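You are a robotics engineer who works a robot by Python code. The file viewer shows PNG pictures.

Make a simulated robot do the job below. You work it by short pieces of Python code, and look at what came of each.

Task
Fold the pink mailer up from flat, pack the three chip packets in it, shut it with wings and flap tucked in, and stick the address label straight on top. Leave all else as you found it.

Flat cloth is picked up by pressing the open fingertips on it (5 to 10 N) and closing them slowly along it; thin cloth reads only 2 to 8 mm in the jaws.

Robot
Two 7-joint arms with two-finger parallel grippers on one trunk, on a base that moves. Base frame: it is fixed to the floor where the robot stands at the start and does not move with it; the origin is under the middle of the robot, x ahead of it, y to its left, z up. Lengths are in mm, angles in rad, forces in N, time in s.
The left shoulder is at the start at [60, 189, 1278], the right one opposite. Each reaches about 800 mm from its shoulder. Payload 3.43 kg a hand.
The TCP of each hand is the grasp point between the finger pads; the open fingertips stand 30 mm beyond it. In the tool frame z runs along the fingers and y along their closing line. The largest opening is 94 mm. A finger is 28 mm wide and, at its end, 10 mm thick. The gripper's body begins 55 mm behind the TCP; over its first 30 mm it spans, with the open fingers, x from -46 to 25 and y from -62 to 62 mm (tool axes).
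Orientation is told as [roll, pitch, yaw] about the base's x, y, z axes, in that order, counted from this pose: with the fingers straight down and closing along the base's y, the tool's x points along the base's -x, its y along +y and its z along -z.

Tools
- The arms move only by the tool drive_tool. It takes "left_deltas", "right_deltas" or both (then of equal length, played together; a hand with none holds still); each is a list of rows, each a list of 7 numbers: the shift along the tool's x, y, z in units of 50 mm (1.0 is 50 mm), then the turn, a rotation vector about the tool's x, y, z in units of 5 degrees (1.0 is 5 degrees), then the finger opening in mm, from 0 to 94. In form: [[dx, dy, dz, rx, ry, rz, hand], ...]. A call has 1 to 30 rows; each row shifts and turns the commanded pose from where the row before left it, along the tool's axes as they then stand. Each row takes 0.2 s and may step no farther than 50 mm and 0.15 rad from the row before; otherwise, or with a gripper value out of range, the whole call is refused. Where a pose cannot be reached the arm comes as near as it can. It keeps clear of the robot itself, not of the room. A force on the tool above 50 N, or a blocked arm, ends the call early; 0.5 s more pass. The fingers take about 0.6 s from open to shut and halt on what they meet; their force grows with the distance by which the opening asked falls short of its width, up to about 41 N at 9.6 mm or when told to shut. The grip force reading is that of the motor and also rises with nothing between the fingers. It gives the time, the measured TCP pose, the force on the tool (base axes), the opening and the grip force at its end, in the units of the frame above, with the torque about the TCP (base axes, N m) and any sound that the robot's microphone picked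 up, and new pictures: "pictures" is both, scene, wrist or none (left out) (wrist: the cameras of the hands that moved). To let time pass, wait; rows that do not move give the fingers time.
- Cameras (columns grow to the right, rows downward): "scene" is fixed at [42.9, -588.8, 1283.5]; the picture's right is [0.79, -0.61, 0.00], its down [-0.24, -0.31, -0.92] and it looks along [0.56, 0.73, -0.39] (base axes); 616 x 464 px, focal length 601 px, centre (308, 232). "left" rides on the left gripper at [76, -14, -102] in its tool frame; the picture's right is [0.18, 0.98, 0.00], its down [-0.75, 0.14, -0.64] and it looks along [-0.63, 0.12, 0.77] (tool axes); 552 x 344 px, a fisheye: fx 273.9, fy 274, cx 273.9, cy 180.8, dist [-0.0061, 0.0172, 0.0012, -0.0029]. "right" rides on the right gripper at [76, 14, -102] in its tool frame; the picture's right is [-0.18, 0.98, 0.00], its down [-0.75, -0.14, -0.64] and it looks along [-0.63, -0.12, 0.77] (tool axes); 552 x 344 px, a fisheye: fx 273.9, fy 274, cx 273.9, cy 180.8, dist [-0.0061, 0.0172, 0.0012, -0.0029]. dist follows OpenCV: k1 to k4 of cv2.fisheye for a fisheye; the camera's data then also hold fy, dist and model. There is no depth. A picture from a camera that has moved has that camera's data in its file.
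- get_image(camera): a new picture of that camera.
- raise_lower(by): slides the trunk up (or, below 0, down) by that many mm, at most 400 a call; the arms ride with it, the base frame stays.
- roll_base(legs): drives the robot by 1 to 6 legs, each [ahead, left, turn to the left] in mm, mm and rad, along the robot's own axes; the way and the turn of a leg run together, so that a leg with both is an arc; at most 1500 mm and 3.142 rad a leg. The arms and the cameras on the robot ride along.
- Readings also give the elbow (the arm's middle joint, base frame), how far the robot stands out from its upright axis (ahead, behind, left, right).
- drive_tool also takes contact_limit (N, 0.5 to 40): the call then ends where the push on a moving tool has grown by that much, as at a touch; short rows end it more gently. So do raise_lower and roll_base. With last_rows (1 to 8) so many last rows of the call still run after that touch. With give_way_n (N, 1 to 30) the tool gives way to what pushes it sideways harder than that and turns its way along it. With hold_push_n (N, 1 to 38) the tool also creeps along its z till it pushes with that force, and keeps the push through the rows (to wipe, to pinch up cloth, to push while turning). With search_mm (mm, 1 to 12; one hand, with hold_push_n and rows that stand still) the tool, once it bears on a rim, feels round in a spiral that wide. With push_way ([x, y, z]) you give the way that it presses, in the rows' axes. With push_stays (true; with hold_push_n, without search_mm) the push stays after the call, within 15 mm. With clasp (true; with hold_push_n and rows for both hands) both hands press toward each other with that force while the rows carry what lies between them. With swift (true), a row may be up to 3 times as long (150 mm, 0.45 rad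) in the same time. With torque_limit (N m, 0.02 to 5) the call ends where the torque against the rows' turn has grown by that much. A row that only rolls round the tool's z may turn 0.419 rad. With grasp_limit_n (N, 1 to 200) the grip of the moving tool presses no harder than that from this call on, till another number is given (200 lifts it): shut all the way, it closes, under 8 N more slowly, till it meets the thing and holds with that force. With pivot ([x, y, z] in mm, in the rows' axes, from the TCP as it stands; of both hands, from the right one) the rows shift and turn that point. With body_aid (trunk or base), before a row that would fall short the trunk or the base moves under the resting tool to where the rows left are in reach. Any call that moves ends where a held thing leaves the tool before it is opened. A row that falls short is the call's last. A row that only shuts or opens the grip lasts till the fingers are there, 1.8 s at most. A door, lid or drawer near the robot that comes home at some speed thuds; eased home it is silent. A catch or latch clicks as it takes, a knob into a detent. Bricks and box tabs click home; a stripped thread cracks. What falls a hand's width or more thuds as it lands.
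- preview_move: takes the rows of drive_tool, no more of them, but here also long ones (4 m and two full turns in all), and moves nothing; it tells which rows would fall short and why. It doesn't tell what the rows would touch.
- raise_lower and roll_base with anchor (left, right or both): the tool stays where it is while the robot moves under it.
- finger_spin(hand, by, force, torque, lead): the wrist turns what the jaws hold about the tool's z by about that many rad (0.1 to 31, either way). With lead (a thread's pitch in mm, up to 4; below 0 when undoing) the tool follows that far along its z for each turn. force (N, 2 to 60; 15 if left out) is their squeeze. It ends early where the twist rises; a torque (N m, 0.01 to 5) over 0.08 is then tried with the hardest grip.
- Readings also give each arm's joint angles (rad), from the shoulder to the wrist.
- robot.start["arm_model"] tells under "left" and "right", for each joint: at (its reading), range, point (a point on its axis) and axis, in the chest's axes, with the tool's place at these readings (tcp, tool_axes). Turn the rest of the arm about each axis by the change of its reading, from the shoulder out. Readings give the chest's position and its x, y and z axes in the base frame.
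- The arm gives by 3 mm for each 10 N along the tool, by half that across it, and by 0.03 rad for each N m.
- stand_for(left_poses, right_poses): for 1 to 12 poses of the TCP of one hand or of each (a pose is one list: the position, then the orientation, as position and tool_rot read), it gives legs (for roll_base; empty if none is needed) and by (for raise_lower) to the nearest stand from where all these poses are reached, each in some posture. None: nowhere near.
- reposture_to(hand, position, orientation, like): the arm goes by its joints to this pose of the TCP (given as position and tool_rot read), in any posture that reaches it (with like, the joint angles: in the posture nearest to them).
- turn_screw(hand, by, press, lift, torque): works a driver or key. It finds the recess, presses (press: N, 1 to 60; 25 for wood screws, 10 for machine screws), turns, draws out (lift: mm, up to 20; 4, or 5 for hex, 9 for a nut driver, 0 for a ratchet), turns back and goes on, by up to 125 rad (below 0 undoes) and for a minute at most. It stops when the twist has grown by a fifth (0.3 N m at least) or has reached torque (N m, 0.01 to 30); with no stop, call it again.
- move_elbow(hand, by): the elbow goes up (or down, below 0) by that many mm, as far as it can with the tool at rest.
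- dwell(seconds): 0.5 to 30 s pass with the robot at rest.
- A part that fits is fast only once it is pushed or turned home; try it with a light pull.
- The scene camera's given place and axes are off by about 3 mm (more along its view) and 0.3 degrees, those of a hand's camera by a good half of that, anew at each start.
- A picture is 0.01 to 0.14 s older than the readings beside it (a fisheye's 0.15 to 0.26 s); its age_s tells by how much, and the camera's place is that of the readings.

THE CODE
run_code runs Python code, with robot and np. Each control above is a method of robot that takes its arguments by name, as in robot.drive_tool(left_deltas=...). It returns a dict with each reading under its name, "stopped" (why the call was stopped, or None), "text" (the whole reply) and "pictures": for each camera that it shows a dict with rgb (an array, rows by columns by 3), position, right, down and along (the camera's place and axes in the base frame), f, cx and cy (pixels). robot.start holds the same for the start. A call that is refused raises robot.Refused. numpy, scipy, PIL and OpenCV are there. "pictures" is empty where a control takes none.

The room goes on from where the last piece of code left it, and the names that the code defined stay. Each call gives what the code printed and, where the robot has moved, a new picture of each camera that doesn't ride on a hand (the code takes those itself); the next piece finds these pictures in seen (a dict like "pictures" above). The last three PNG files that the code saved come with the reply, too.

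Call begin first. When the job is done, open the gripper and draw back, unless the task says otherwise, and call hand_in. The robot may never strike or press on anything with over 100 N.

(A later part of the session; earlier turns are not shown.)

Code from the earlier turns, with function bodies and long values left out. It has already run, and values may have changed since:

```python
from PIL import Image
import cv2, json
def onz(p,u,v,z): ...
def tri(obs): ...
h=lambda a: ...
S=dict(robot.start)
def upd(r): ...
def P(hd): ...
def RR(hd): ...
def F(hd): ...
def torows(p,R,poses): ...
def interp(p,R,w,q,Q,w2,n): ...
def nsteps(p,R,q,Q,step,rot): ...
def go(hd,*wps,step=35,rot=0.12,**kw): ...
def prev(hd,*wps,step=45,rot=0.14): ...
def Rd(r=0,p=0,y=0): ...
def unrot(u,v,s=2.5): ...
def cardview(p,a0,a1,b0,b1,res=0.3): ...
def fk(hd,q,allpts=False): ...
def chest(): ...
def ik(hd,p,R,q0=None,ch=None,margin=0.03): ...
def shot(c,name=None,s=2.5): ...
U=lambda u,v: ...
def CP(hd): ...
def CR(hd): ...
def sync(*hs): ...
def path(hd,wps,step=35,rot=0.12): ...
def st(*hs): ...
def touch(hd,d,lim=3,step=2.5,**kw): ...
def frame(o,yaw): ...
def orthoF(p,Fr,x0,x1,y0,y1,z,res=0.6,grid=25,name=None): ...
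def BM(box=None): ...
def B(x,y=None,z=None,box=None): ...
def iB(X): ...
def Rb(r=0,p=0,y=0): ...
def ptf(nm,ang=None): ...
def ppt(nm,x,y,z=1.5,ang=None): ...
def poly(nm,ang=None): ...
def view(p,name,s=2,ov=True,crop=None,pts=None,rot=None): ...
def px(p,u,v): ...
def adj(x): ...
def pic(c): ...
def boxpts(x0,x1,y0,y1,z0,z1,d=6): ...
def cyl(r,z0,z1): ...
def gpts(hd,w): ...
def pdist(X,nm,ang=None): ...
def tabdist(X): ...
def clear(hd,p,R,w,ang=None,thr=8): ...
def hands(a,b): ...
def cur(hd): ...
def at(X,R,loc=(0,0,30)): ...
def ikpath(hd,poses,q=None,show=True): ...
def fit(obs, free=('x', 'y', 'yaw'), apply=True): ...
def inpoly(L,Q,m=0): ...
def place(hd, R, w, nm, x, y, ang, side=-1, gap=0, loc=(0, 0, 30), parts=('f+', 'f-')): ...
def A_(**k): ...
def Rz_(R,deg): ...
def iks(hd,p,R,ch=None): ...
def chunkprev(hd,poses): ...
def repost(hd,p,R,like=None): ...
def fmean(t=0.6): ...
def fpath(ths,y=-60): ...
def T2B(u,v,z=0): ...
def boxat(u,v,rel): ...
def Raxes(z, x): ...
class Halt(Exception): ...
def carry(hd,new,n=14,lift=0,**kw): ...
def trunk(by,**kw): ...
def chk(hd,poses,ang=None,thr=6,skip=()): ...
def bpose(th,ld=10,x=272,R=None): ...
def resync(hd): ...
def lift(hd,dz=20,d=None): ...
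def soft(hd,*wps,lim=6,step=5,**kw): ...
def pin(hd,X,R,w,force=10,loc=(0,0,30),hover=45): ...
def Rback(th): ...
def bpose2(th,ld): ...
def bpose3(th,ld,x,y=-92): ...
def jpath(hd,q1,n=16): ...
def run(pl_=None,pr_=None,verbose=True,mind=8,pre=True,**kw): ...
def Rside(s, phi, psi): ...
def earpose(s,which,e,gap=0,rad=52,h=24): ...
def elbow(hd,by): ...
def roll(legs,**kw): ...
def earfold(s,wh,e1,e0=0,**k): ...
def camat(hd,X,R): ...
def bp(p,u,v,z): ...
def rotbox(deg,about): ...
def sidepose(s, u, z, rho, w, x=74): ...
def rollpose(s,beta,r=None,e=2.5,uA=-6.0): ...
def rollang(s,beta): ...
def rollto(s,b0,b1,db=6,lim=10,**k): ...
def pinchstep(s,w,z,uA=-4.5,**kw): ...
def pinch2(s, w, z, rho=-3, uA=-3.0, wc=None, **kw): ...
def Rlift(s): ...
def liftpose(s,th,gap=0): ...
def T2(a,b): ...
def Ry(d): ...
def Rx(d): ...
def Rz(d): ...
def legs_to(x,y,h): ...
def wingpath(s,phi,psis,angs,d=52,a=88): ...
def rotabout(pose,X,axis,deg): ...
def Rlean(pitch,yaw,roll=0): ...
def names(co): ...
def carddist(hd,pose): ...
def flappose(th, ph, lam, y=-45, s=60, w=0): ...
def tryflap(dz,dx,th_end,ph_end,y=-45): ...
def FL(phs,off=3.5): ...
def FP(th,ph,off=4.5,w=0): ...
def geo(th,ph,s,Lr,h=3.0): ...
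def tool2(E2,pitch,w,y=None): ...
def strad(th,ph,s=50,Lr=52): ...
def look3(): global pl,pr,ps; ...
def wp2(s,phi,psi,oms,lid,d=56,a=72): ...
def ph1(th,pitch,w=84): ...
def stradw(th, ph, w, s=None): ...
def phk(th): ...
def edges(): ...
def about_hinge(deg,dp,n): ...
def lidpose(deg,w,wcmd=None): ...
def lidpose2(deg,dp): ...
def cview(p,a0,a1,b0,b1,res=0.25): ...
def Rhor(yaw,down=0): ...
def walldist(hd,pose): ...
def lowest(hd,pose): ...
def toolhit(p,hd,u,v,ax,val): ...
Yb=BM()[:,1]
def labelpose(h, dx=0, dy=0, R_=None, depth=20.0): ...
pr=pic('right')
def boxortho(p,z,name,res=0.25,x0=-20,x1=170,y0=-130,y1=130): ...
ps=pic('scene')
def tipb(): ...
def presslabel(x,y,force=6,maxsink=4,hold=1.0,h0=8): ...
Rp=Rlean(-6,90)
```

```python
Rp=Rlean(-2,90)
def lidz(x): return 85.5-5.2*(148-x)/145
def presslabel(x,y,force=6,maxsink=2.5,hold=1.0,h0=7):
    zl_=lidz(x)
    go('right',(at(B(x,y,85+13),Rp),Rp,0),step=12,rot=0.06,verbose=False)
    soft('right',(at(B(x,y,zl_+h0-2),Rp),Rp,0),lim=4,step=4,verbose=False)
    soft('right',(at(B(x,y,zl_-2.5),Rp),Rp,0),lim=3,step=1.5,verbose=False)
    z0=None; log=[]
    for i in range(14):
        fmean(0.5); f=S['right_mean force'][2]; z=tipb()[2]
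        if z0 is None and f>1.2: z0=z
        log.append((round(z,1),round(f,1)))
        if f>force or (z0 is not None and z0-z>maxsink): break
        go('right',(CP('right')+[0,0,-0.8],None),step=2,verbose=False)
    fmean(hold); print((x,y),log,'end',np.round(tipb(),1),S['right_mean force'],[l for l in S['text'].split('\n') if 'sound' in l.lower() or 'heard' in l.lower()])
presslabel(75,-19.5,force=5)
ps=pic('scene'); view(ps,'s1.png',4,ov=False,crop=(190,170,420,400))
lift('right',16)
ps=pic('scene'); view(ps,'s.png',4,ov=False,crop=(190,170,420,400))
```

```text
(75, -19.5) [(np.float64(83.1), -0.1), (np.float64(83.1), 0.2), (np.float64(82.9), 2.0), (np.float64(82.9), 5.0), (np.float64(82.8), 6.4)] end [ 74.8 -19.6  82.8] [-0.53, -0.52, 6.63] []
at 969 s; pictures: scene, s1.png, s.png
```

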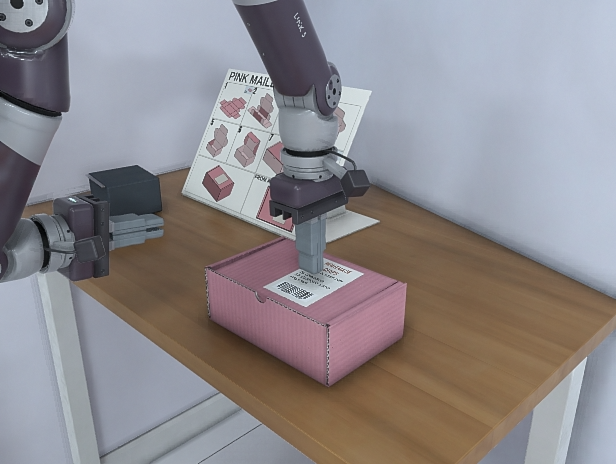

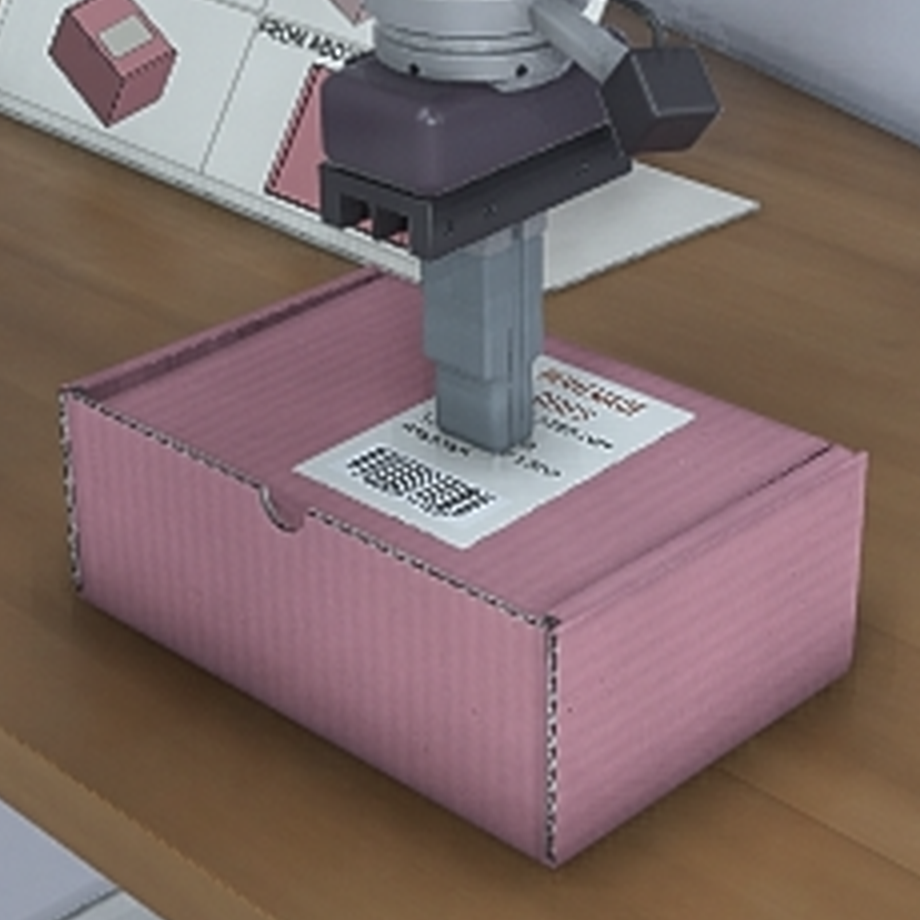

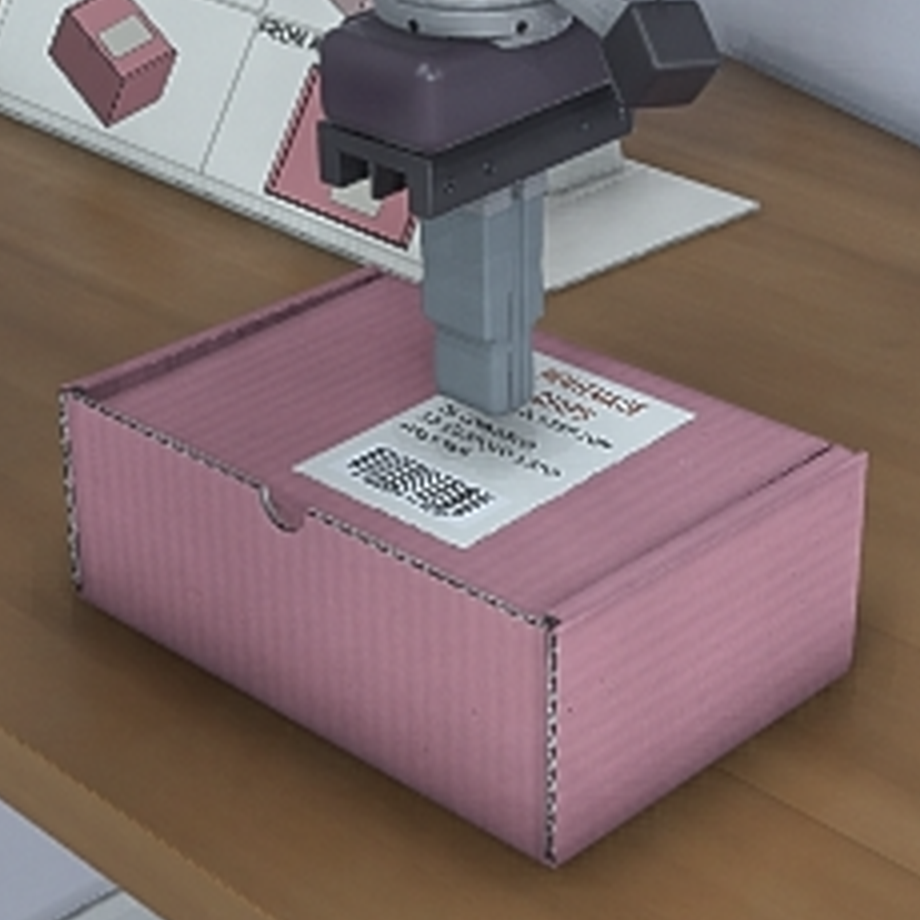

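```python
for (x,y) in [(52,-19.5),(29,-19.5),(29,3),(29,-42),(52,-42),(52,3),(75,3),(75,-42)]:
    presslabel(x,y,force=6)
    lift('right',16)
ps=pic('scene'); view(ps,'s.png',4,ov=False,crop=(190,170,420,400))
pr=pic('right'); view(pr,'r.png',2,ov=False)
```

```text
(52, -19.5) [(np.float64(83.0), 0.2), (np.float64(82.9), 2.6), (np.float64(82.8), 4.8), (np.float64(82.8), 5.1), (np.float64(82.8), 7.8)] end [ 51.9 -18.5  82.8] [-0.88, -2.53, 7.75] []
(29, -19.5) [(np.float64(82.6), 0.4), (np.float64(82.4), 2.1), (np.float64(82.3), 5.0), (np.float64(82.3), 4.5), (np.float64(82.2), 6.9)] end [ 28.6 -19.5  82.2] [-2.18, 0.5, 7.07] []
(29, 3) [(np.float64(83.3), 0.2), (np.float64(83.1), 2.0), (np.float64(83.0), 4.6), (np.float64(82.9), 7.5)] end [29.3  3.4 82.9] [0.49, -0.82, 7.51] []
(29, -42) [(np.float64(81.3), -0.1), (np.float64(81.3), -0.2), (np.float64(81.1), 2.5), (np.float64(81.0), 5.0), (np.float64(81.0), 5.6), (np.float64(80.9), 8.1)] end [ 29.5 -41.6  80.9] [-1.61, -2.74, 7.94] []
(52, -42) [(np.float64(84.0), -0.0), (np.float64(84.0), 2.8), (np.float64(84.0), 2.8), (np.float64(84.0), 2.7), (np.float64(83.9), 7.8)] end [ 51.1 -41.7  83.9] [-1.42, -2.02, 7.85] []
(52, 3) [(np.float64(83.1), 0.4), (np.float64(83.0), 2.1), (np.float64(82.9), 4.8), (np.float64(82.8), 7.0)] end [51.7  3.4 82.8] [0.25, -0.55, 7.23] []
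(75, 3) [(np.float64(84.1), 0.4), (np.float64(84.1), 0.2), (np.float64(84.0), 4.3), (np.float64(84.1), 4.2), (np.float64(84.0), 6.5)] end [76.1  4.  84. ] [-1.24, -1.15, 6.21] []
(75, -42) [(np.float64(83.8), 0.3), (np.float64(83.7), 2.5), (np.float64(83.7), 2.5), (np.float64(83.7), 4.6), (np.float64(83.6), 8.9)] end [ 75.8 -42.3  83.6] [-1.93, -2.22, 9.54] []
at 1043 s; pictures: scene, s.png, r.png
```

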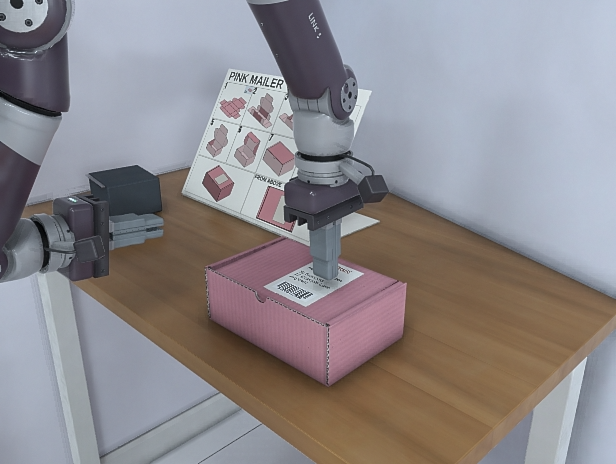

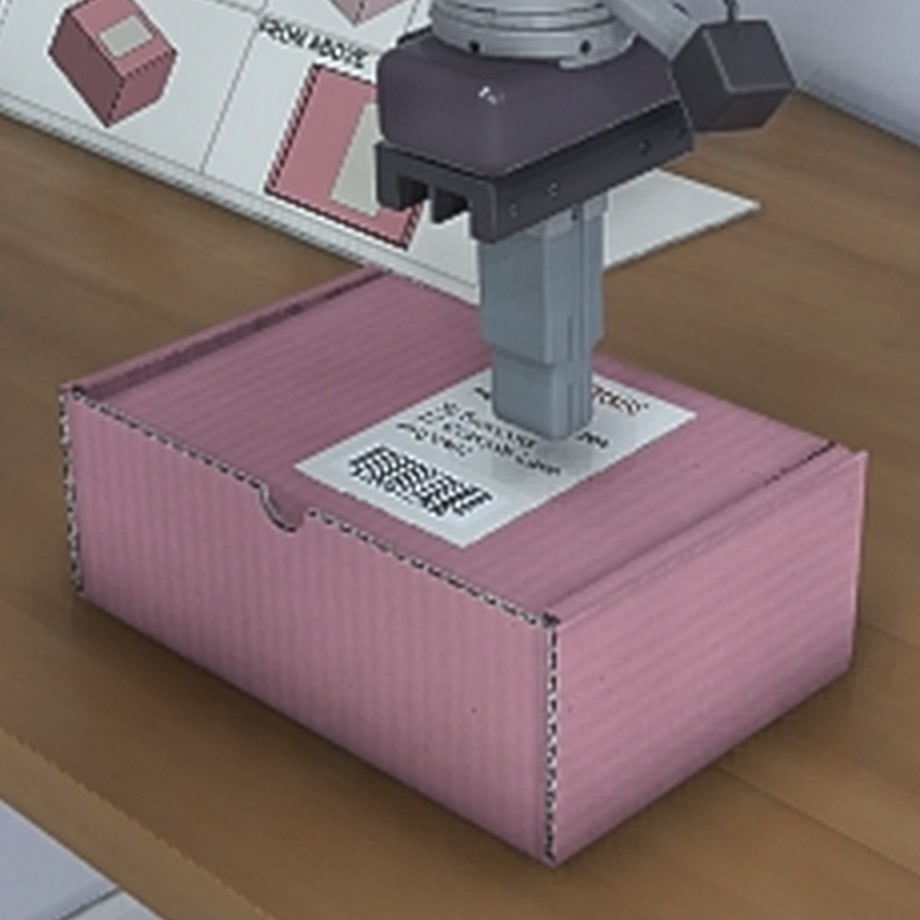

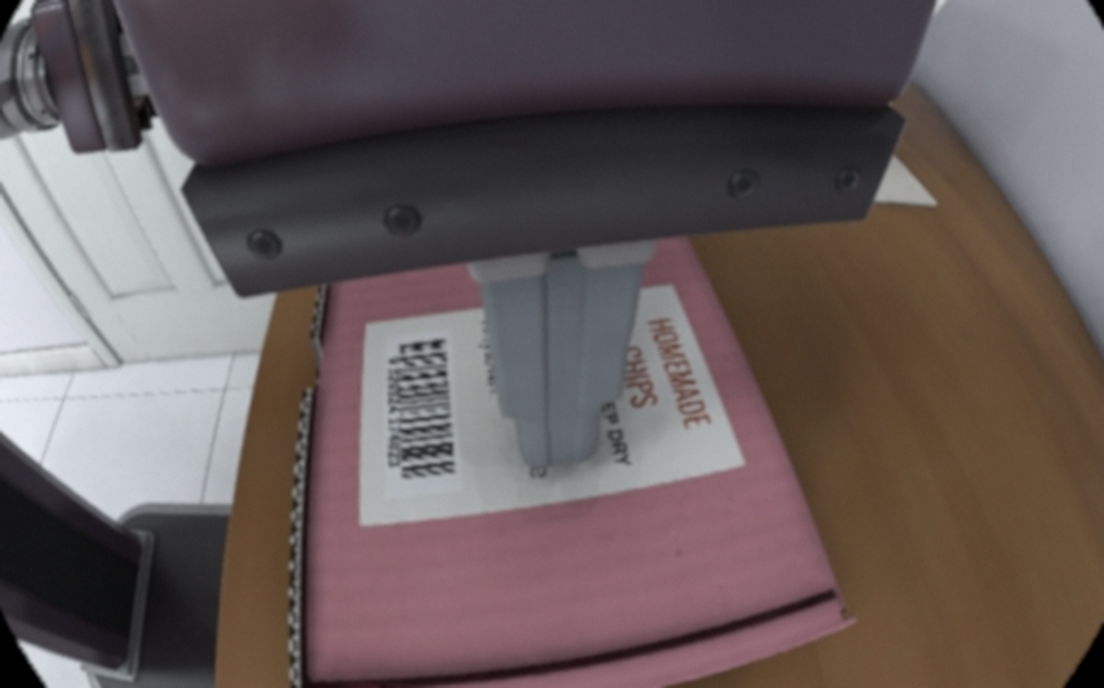

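```python
Rp=Rlean(-4,90)
for (x,y) in [(100,-42),(100,-19.5),(100,3)]:
    presslabel(x,y,force=6)
    lift('right',16)
Rp=Rlean(-6,90)
for (x,y) in [(127,3),(127,-42)]:
    presslabel(x,y,force=6)
    lift('right',16)
ps=pic('scene'); view(ps,'s.png',4,ov=False,crop=(190,170,420,400))
pr=pic('right'); view(pr,'r.png',2,ov=False)
```

```text
(100, -42) [(np.float64(83.5), 0.7), (np.float64(83.5), 0.3), (np.float64(83.4), 2.3), (np.float64(83.3), 5.0), (np.float64(83.3), 4.8), (np.float64(83.2), 7.3)] end [ 98.7 -41.7  83.2] [-0.78, -0.86, 7.04] []
(100, -19.5) [(np.float64(84.1), 0.8), (np.float64(84.1), 0.6), (np.float64(83.9), 4.4), (np.float64(83.9), 4.2), (np.float64(83.8), 6.9)] end [101.4 -19.5  83.8] [-0.52, -0.44, 6.99] []
(100, 3) [(np.float64(84.9), 1.1), (np.float64(84.7), 2.3), (np.float64(83.7), 3.1), (np.float64(83.6), 4.8), (np.float64(83.6), 7.0)] end [98.4  3.1 83.6] [0.13, -0.83, 7.01] []
(127, 3) [(np.float64(86.5), 0.8), (np.float64(86.3), 2.6), (np.float64(86.1), 4.5), (np.float64(86.1), 4.4), (np.float64(86.0), 6.8)] end [127.9   1.8  86. ] [-0.78, -0.68, 6.53] []
(127, -42) [(np.float64(84.7), 0.5), (np.float64(84.5), 2.0), (np.float64(84.4), 2.7), (np.float64(84.2), 4.8), (np.float64(85.0), 6.8)] end [126.  -41.7  85. ] [-0.51, -0.75, 6.93] []
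at 1091 s; pictures: scene, s.png, r.png
```

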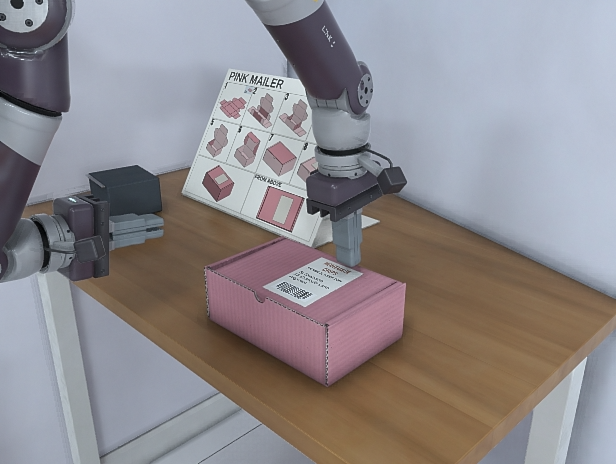

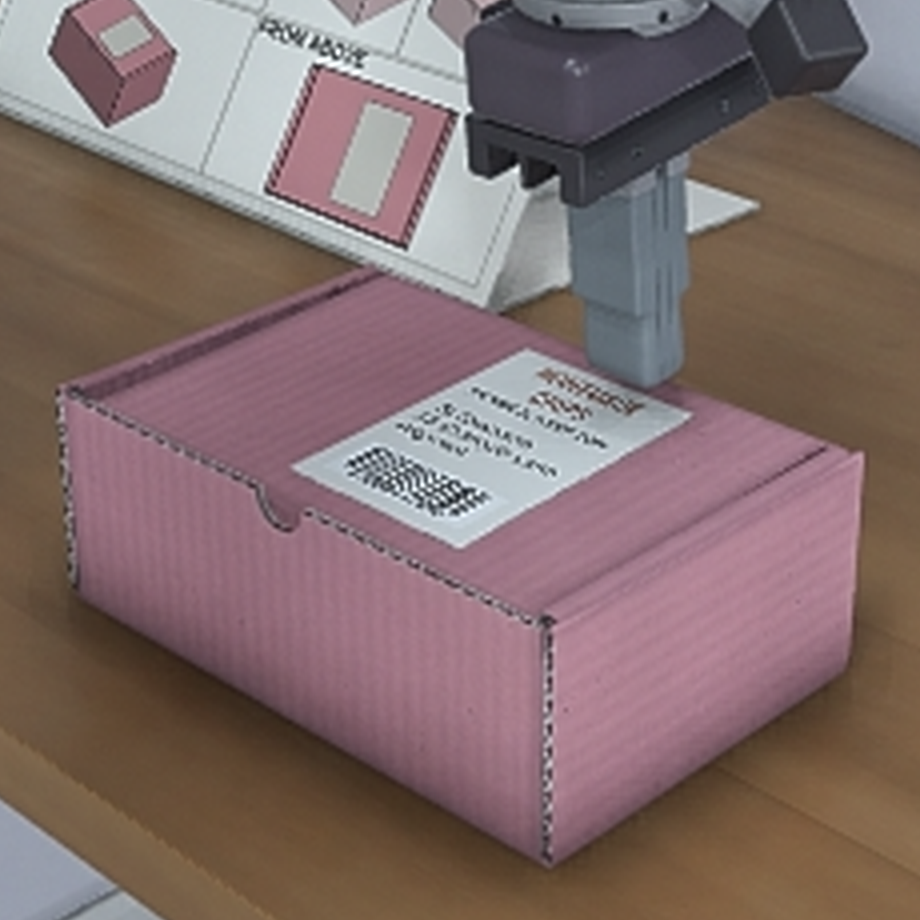

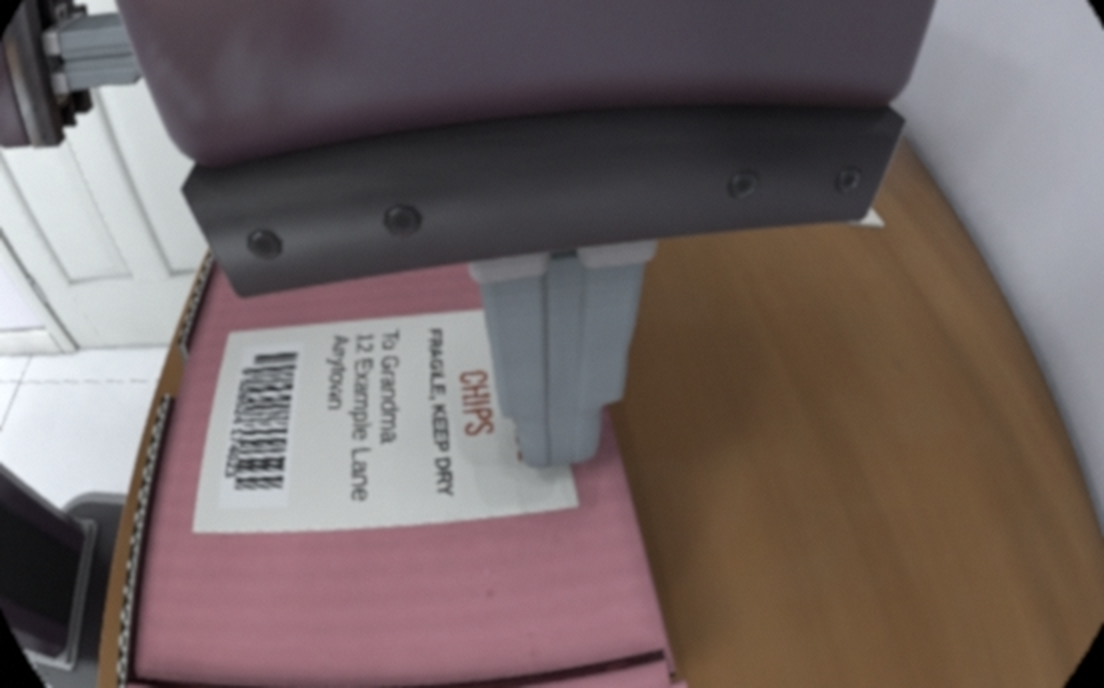

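```python
Rp=Rlean(-2,90)
go('right',(at(B(75,-19.5,85+13),Rp),Rp,0),step=12,rot=0.06,verbose=False); sync('right'); fmean(0.6)
pA=pic('right'); psA=pic('scene')
imA=boxortho(pA,83,'oA.png')
presslabel(75,-19.5,force=1.4,hold=0.5)
c0=CP('right').copy()
for k in range(1,4):
    go('right',(c0-Yb*2.0*k,None),step=1,verbose=False); fmean(0.6)
    print(np.round(tipb(),1),S['right_mean force'])
lift('right',16)
go('right',(at(B(75,-19.5,85+13),Rp),Rp,0),step=12,rot=0.06,verbose=False); fmean(0.6)
pB=pic('right'); psB=pic('scene')
imB=boxortho(pB,83,'oB.png')
a=boxortho(psA,83,'t.png'); b=boxortho(psB,83,'t.png')
Image.fromarray(np.concatenate([imA[50:730],imB[50:730]],0)).save('oAB.png')
Image.fromarray(np.concatenate([a[50:730],b[50:730]],0)).save('sAB.png')
g=lambda i: cv2.cvtColor(i,cv2.COLOR_RGB2GRAY)
Image.fromarray(np.stack([g(a),g(b),g(b)],-1)).save('sD.png')
```

```text
(75, -19.5) [(np.float64(84.0), -0.2), (np.float64(84.0), -0.1), (np.float64(83.9), 2.4)] end [ 76.4 -20.8  83.9] [0.8, -0.48, 2.34] []
[ 74.6 -21.1  83. ] [-0.33, 1.59, 2.61]
[ 75.2 -22.9  83. ] [-0.62, 1.73, 2.77]
[ 76.8 -25.2  83.3] [-1.02, 1.44, 3.41]
at 1105 s; pictures: scene, oAB.png, sAB.png, sD.png
```

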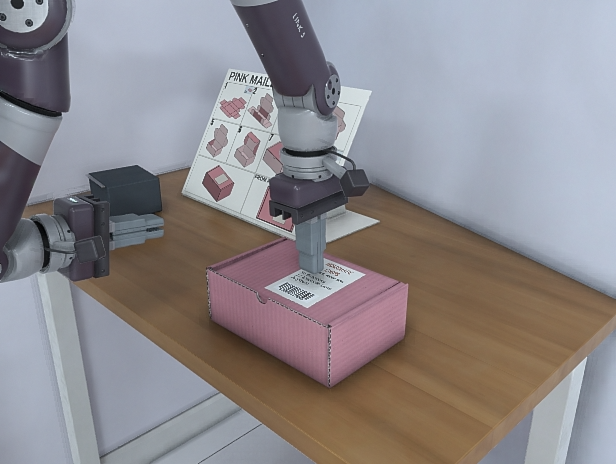

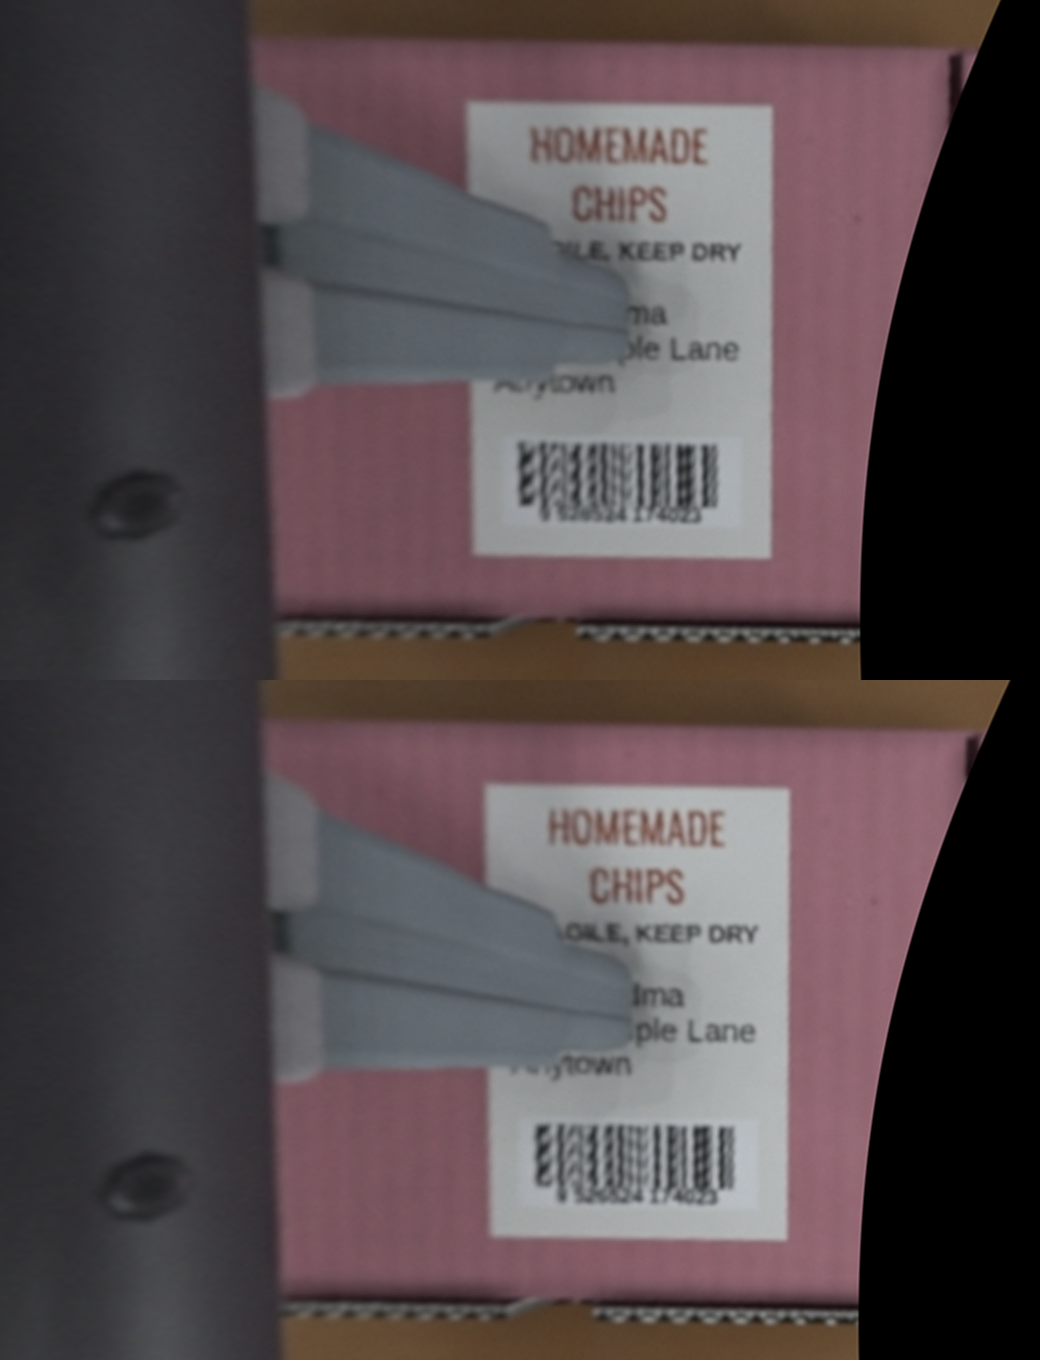

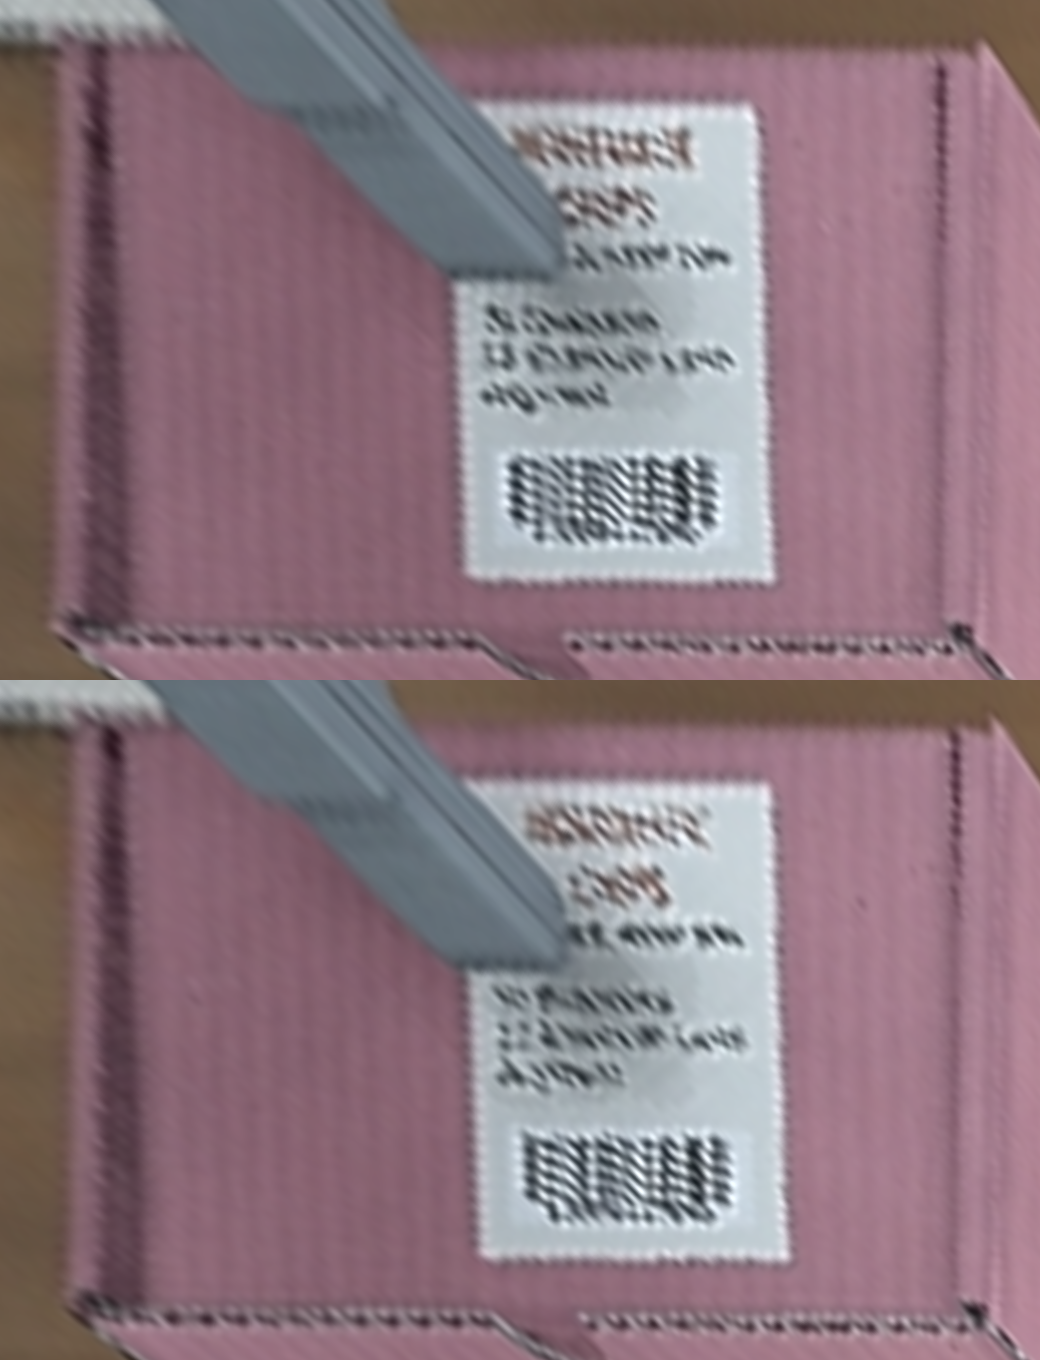

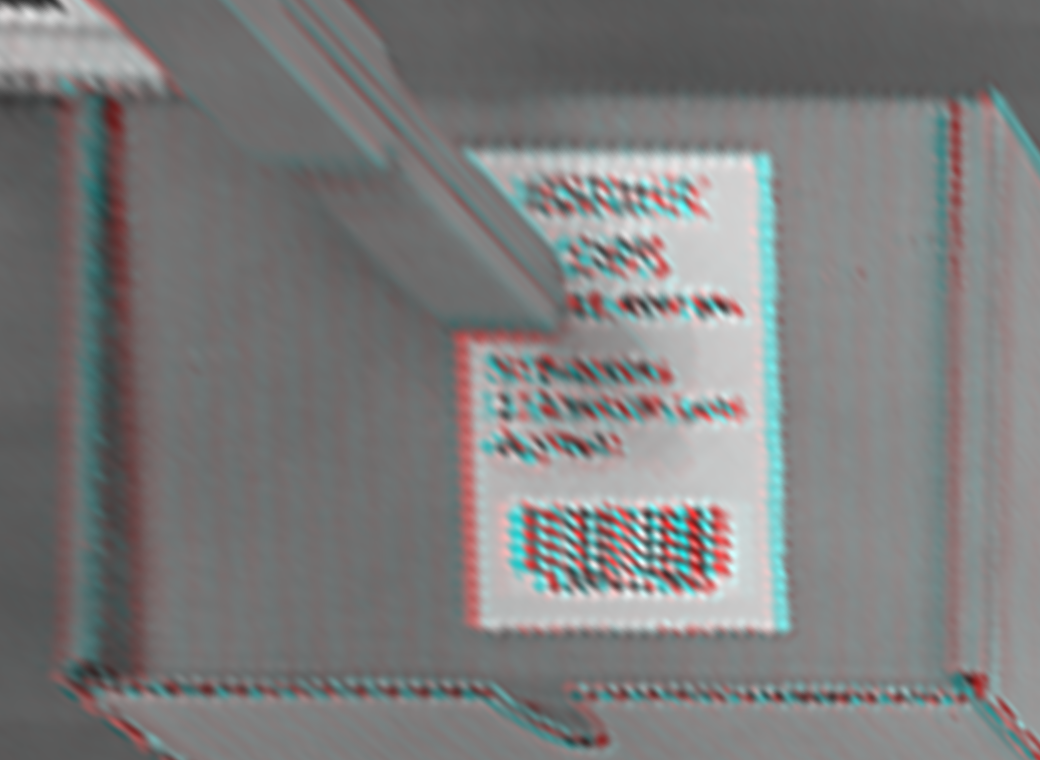

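```python
go('right',(at(B(75,-19.5,85+60),Rp),Rp,0),step=20)
Rv=Rlean(-14,90)
go('right',(B(98,-50,235),Rv,0),step=25,rot=0.08)
go('right',(None,None,94)); fmean(0.6)
pr=pic('right'); ps=pic('scene')
view(pr,'r.png',2,ov=False)
boxortho(pr,83,'o.png')
view(ps,'s.png',4,ov=False,crop=(190,170,420,400))
```

```text
right [ 480.1  -25.6 1011.9] rpy [-2.  -0.1 99.2] F [0.8 0.6 0.1] w 0.0 g 30.1 t 1105.6 
right [ 508.6  -52.1 1071.7] rpy [-14.1   0.1  99.4] F [0.2 0.1 0.1] w 0.0 g 31.0 t 1106.8 
right [ 508.5  -52.  1071.8] rpy [-14.    0.1  99.4] F [-0.2  0.6  0.6] w 93.9 g 0.1 t 1107.7
at 1108 s; pictures: scene, r.png, o.png, s.png
```

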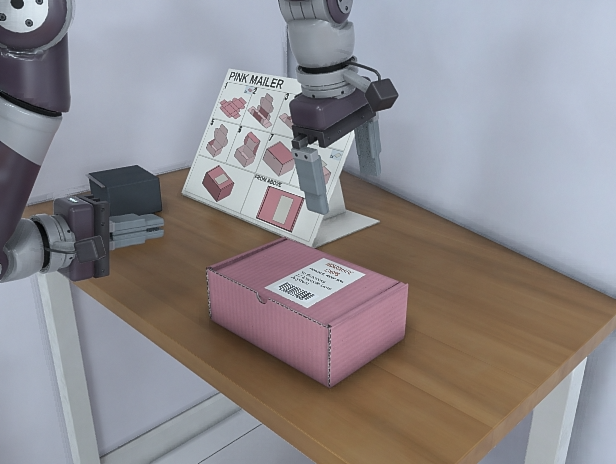

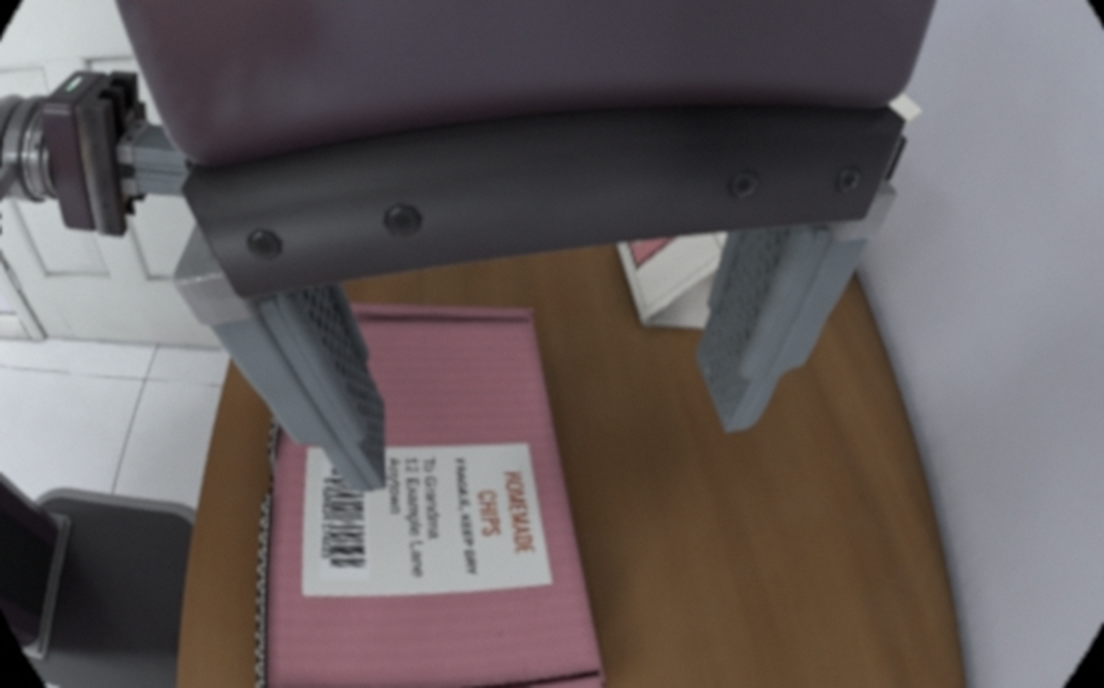

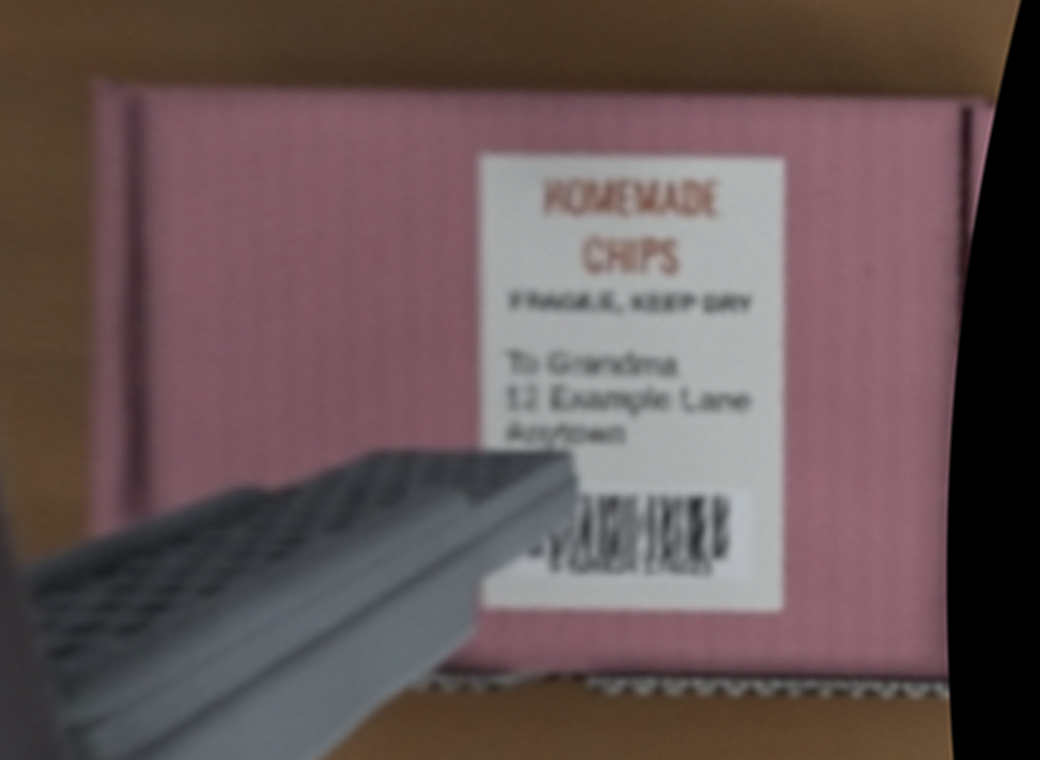

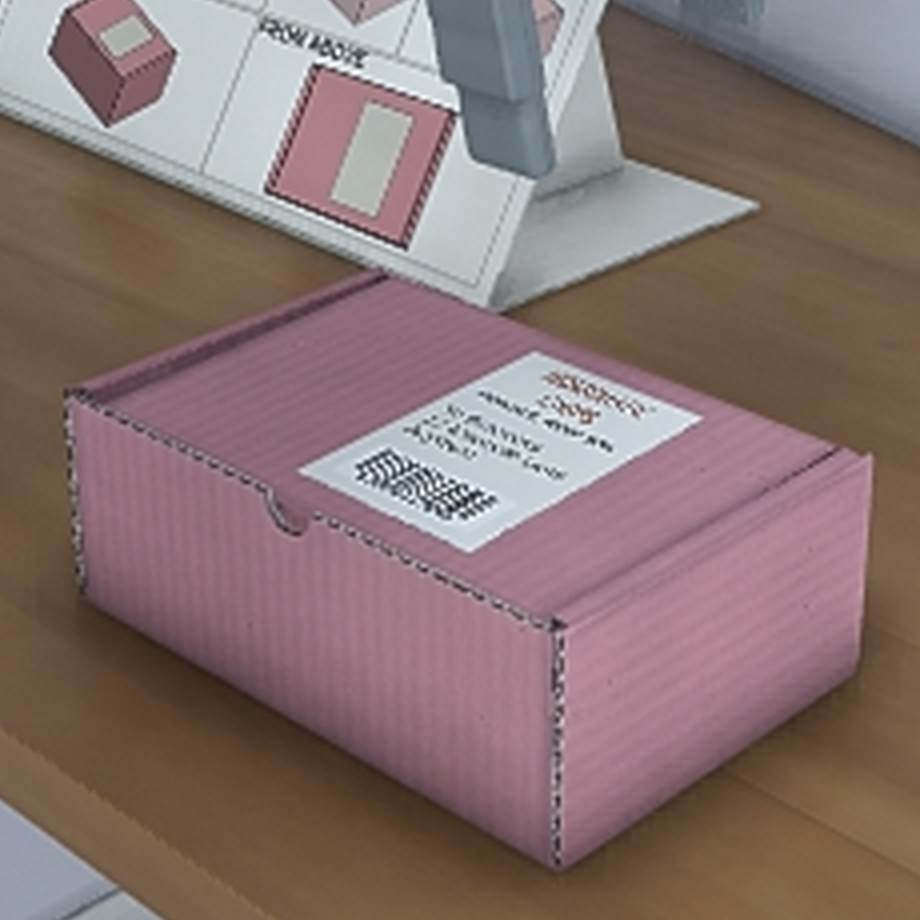

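```python
go('left',(CP('left')+[0,0,40],None),step=20)
go('left',(None,None,94))
r=upd(robot.roll_base(legs=[[-200,0,0]])); print(r['stopped']); sync('left'); sync('right')
fmean(8.0); st()
ps=pic('scene'); pr=pic('right'); pl=pic('left')
view(ps,'s.png',4,ov=False,crop=(190,170,420,400))
s0=robot.start['pictures']['scene']['rgb']
Image.fromarray(np.concatenate([s0,ps['rgb']],1)).save('cmp.png')
view(pr,'r.png',2,ov=False)
print(S['text'][-250:])
```

```text
left [ 313.7  134.4 1025.3] rpy [-82.    0.1  98.8] F [-0.3 -0.2 -0.6] w 3.9 g 0.1 t 1109.2 
left [ 313.9  134.5 1025.8] rpy [-81.8  -0.1  98.8] F [-0.9  0.4 -0.6] w 93.6 g 0.1 t 1110.1 
None
left [ 117.1  110.3 1024.7] rpy [-82.2   0.1  98.9] F [-0.3 -0.6  0. ] w 93.6 g 0.0 t 1120.3 
right [ 311.4  -75.9 1073.3] rpy [-13.9   0.1  99.5] F [-0.1 -0.9 -0.2] w 93.9 g 0.1 t 1120.3 
robot x, y, heading: [-281.5, -53.5, 0.117]
stands out: [650.0, 260.0, 277.0, 266.0]
chest position: [-280.1, -57.4, 1323.1]
chest axes: [[0.9924, 0.1227, -0.0021], [-0.1227, 0.9924, 0.0001], [0.002, 0.0001, 1.0]]
stops so far: 2, the hardest at 70 N
at 1120 s; pictures: scene, s.png, cmp.png, r.png
```

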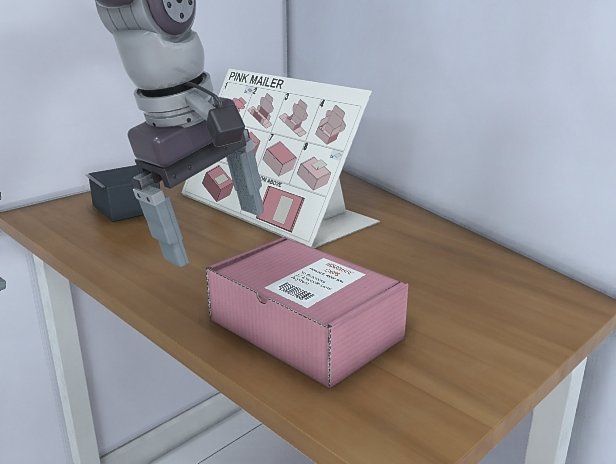

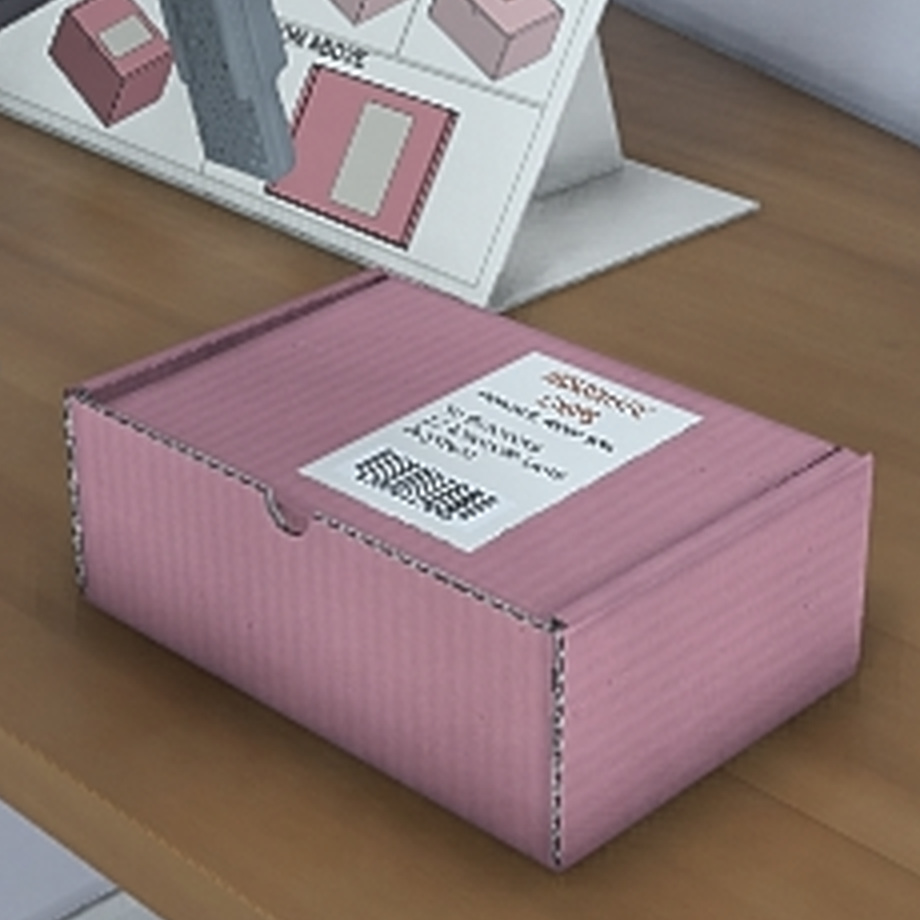

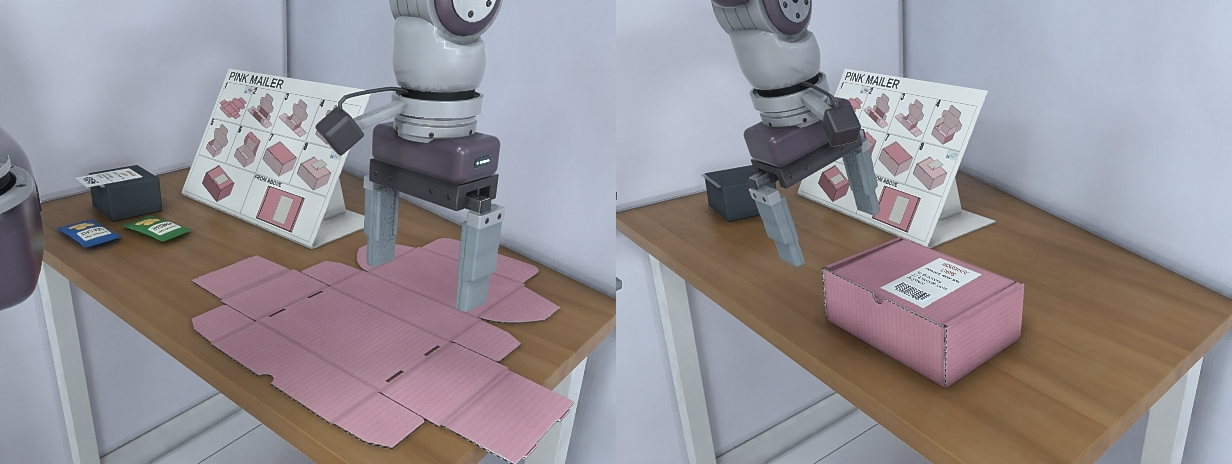

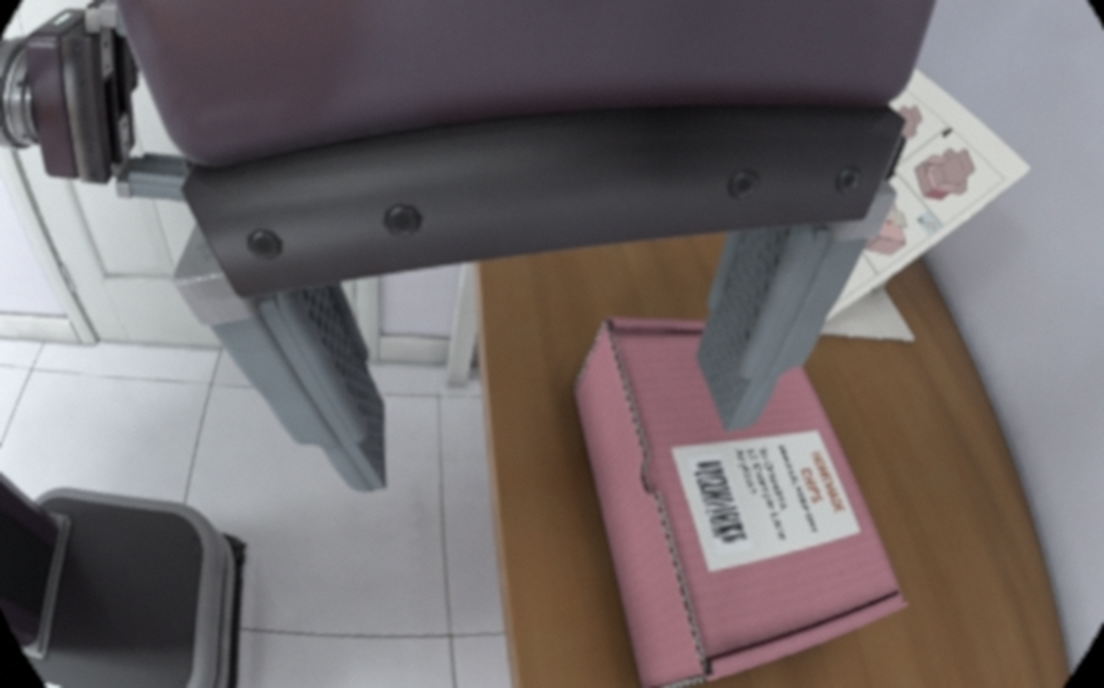

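Request:
hand_in()

```text
Handed in.
```

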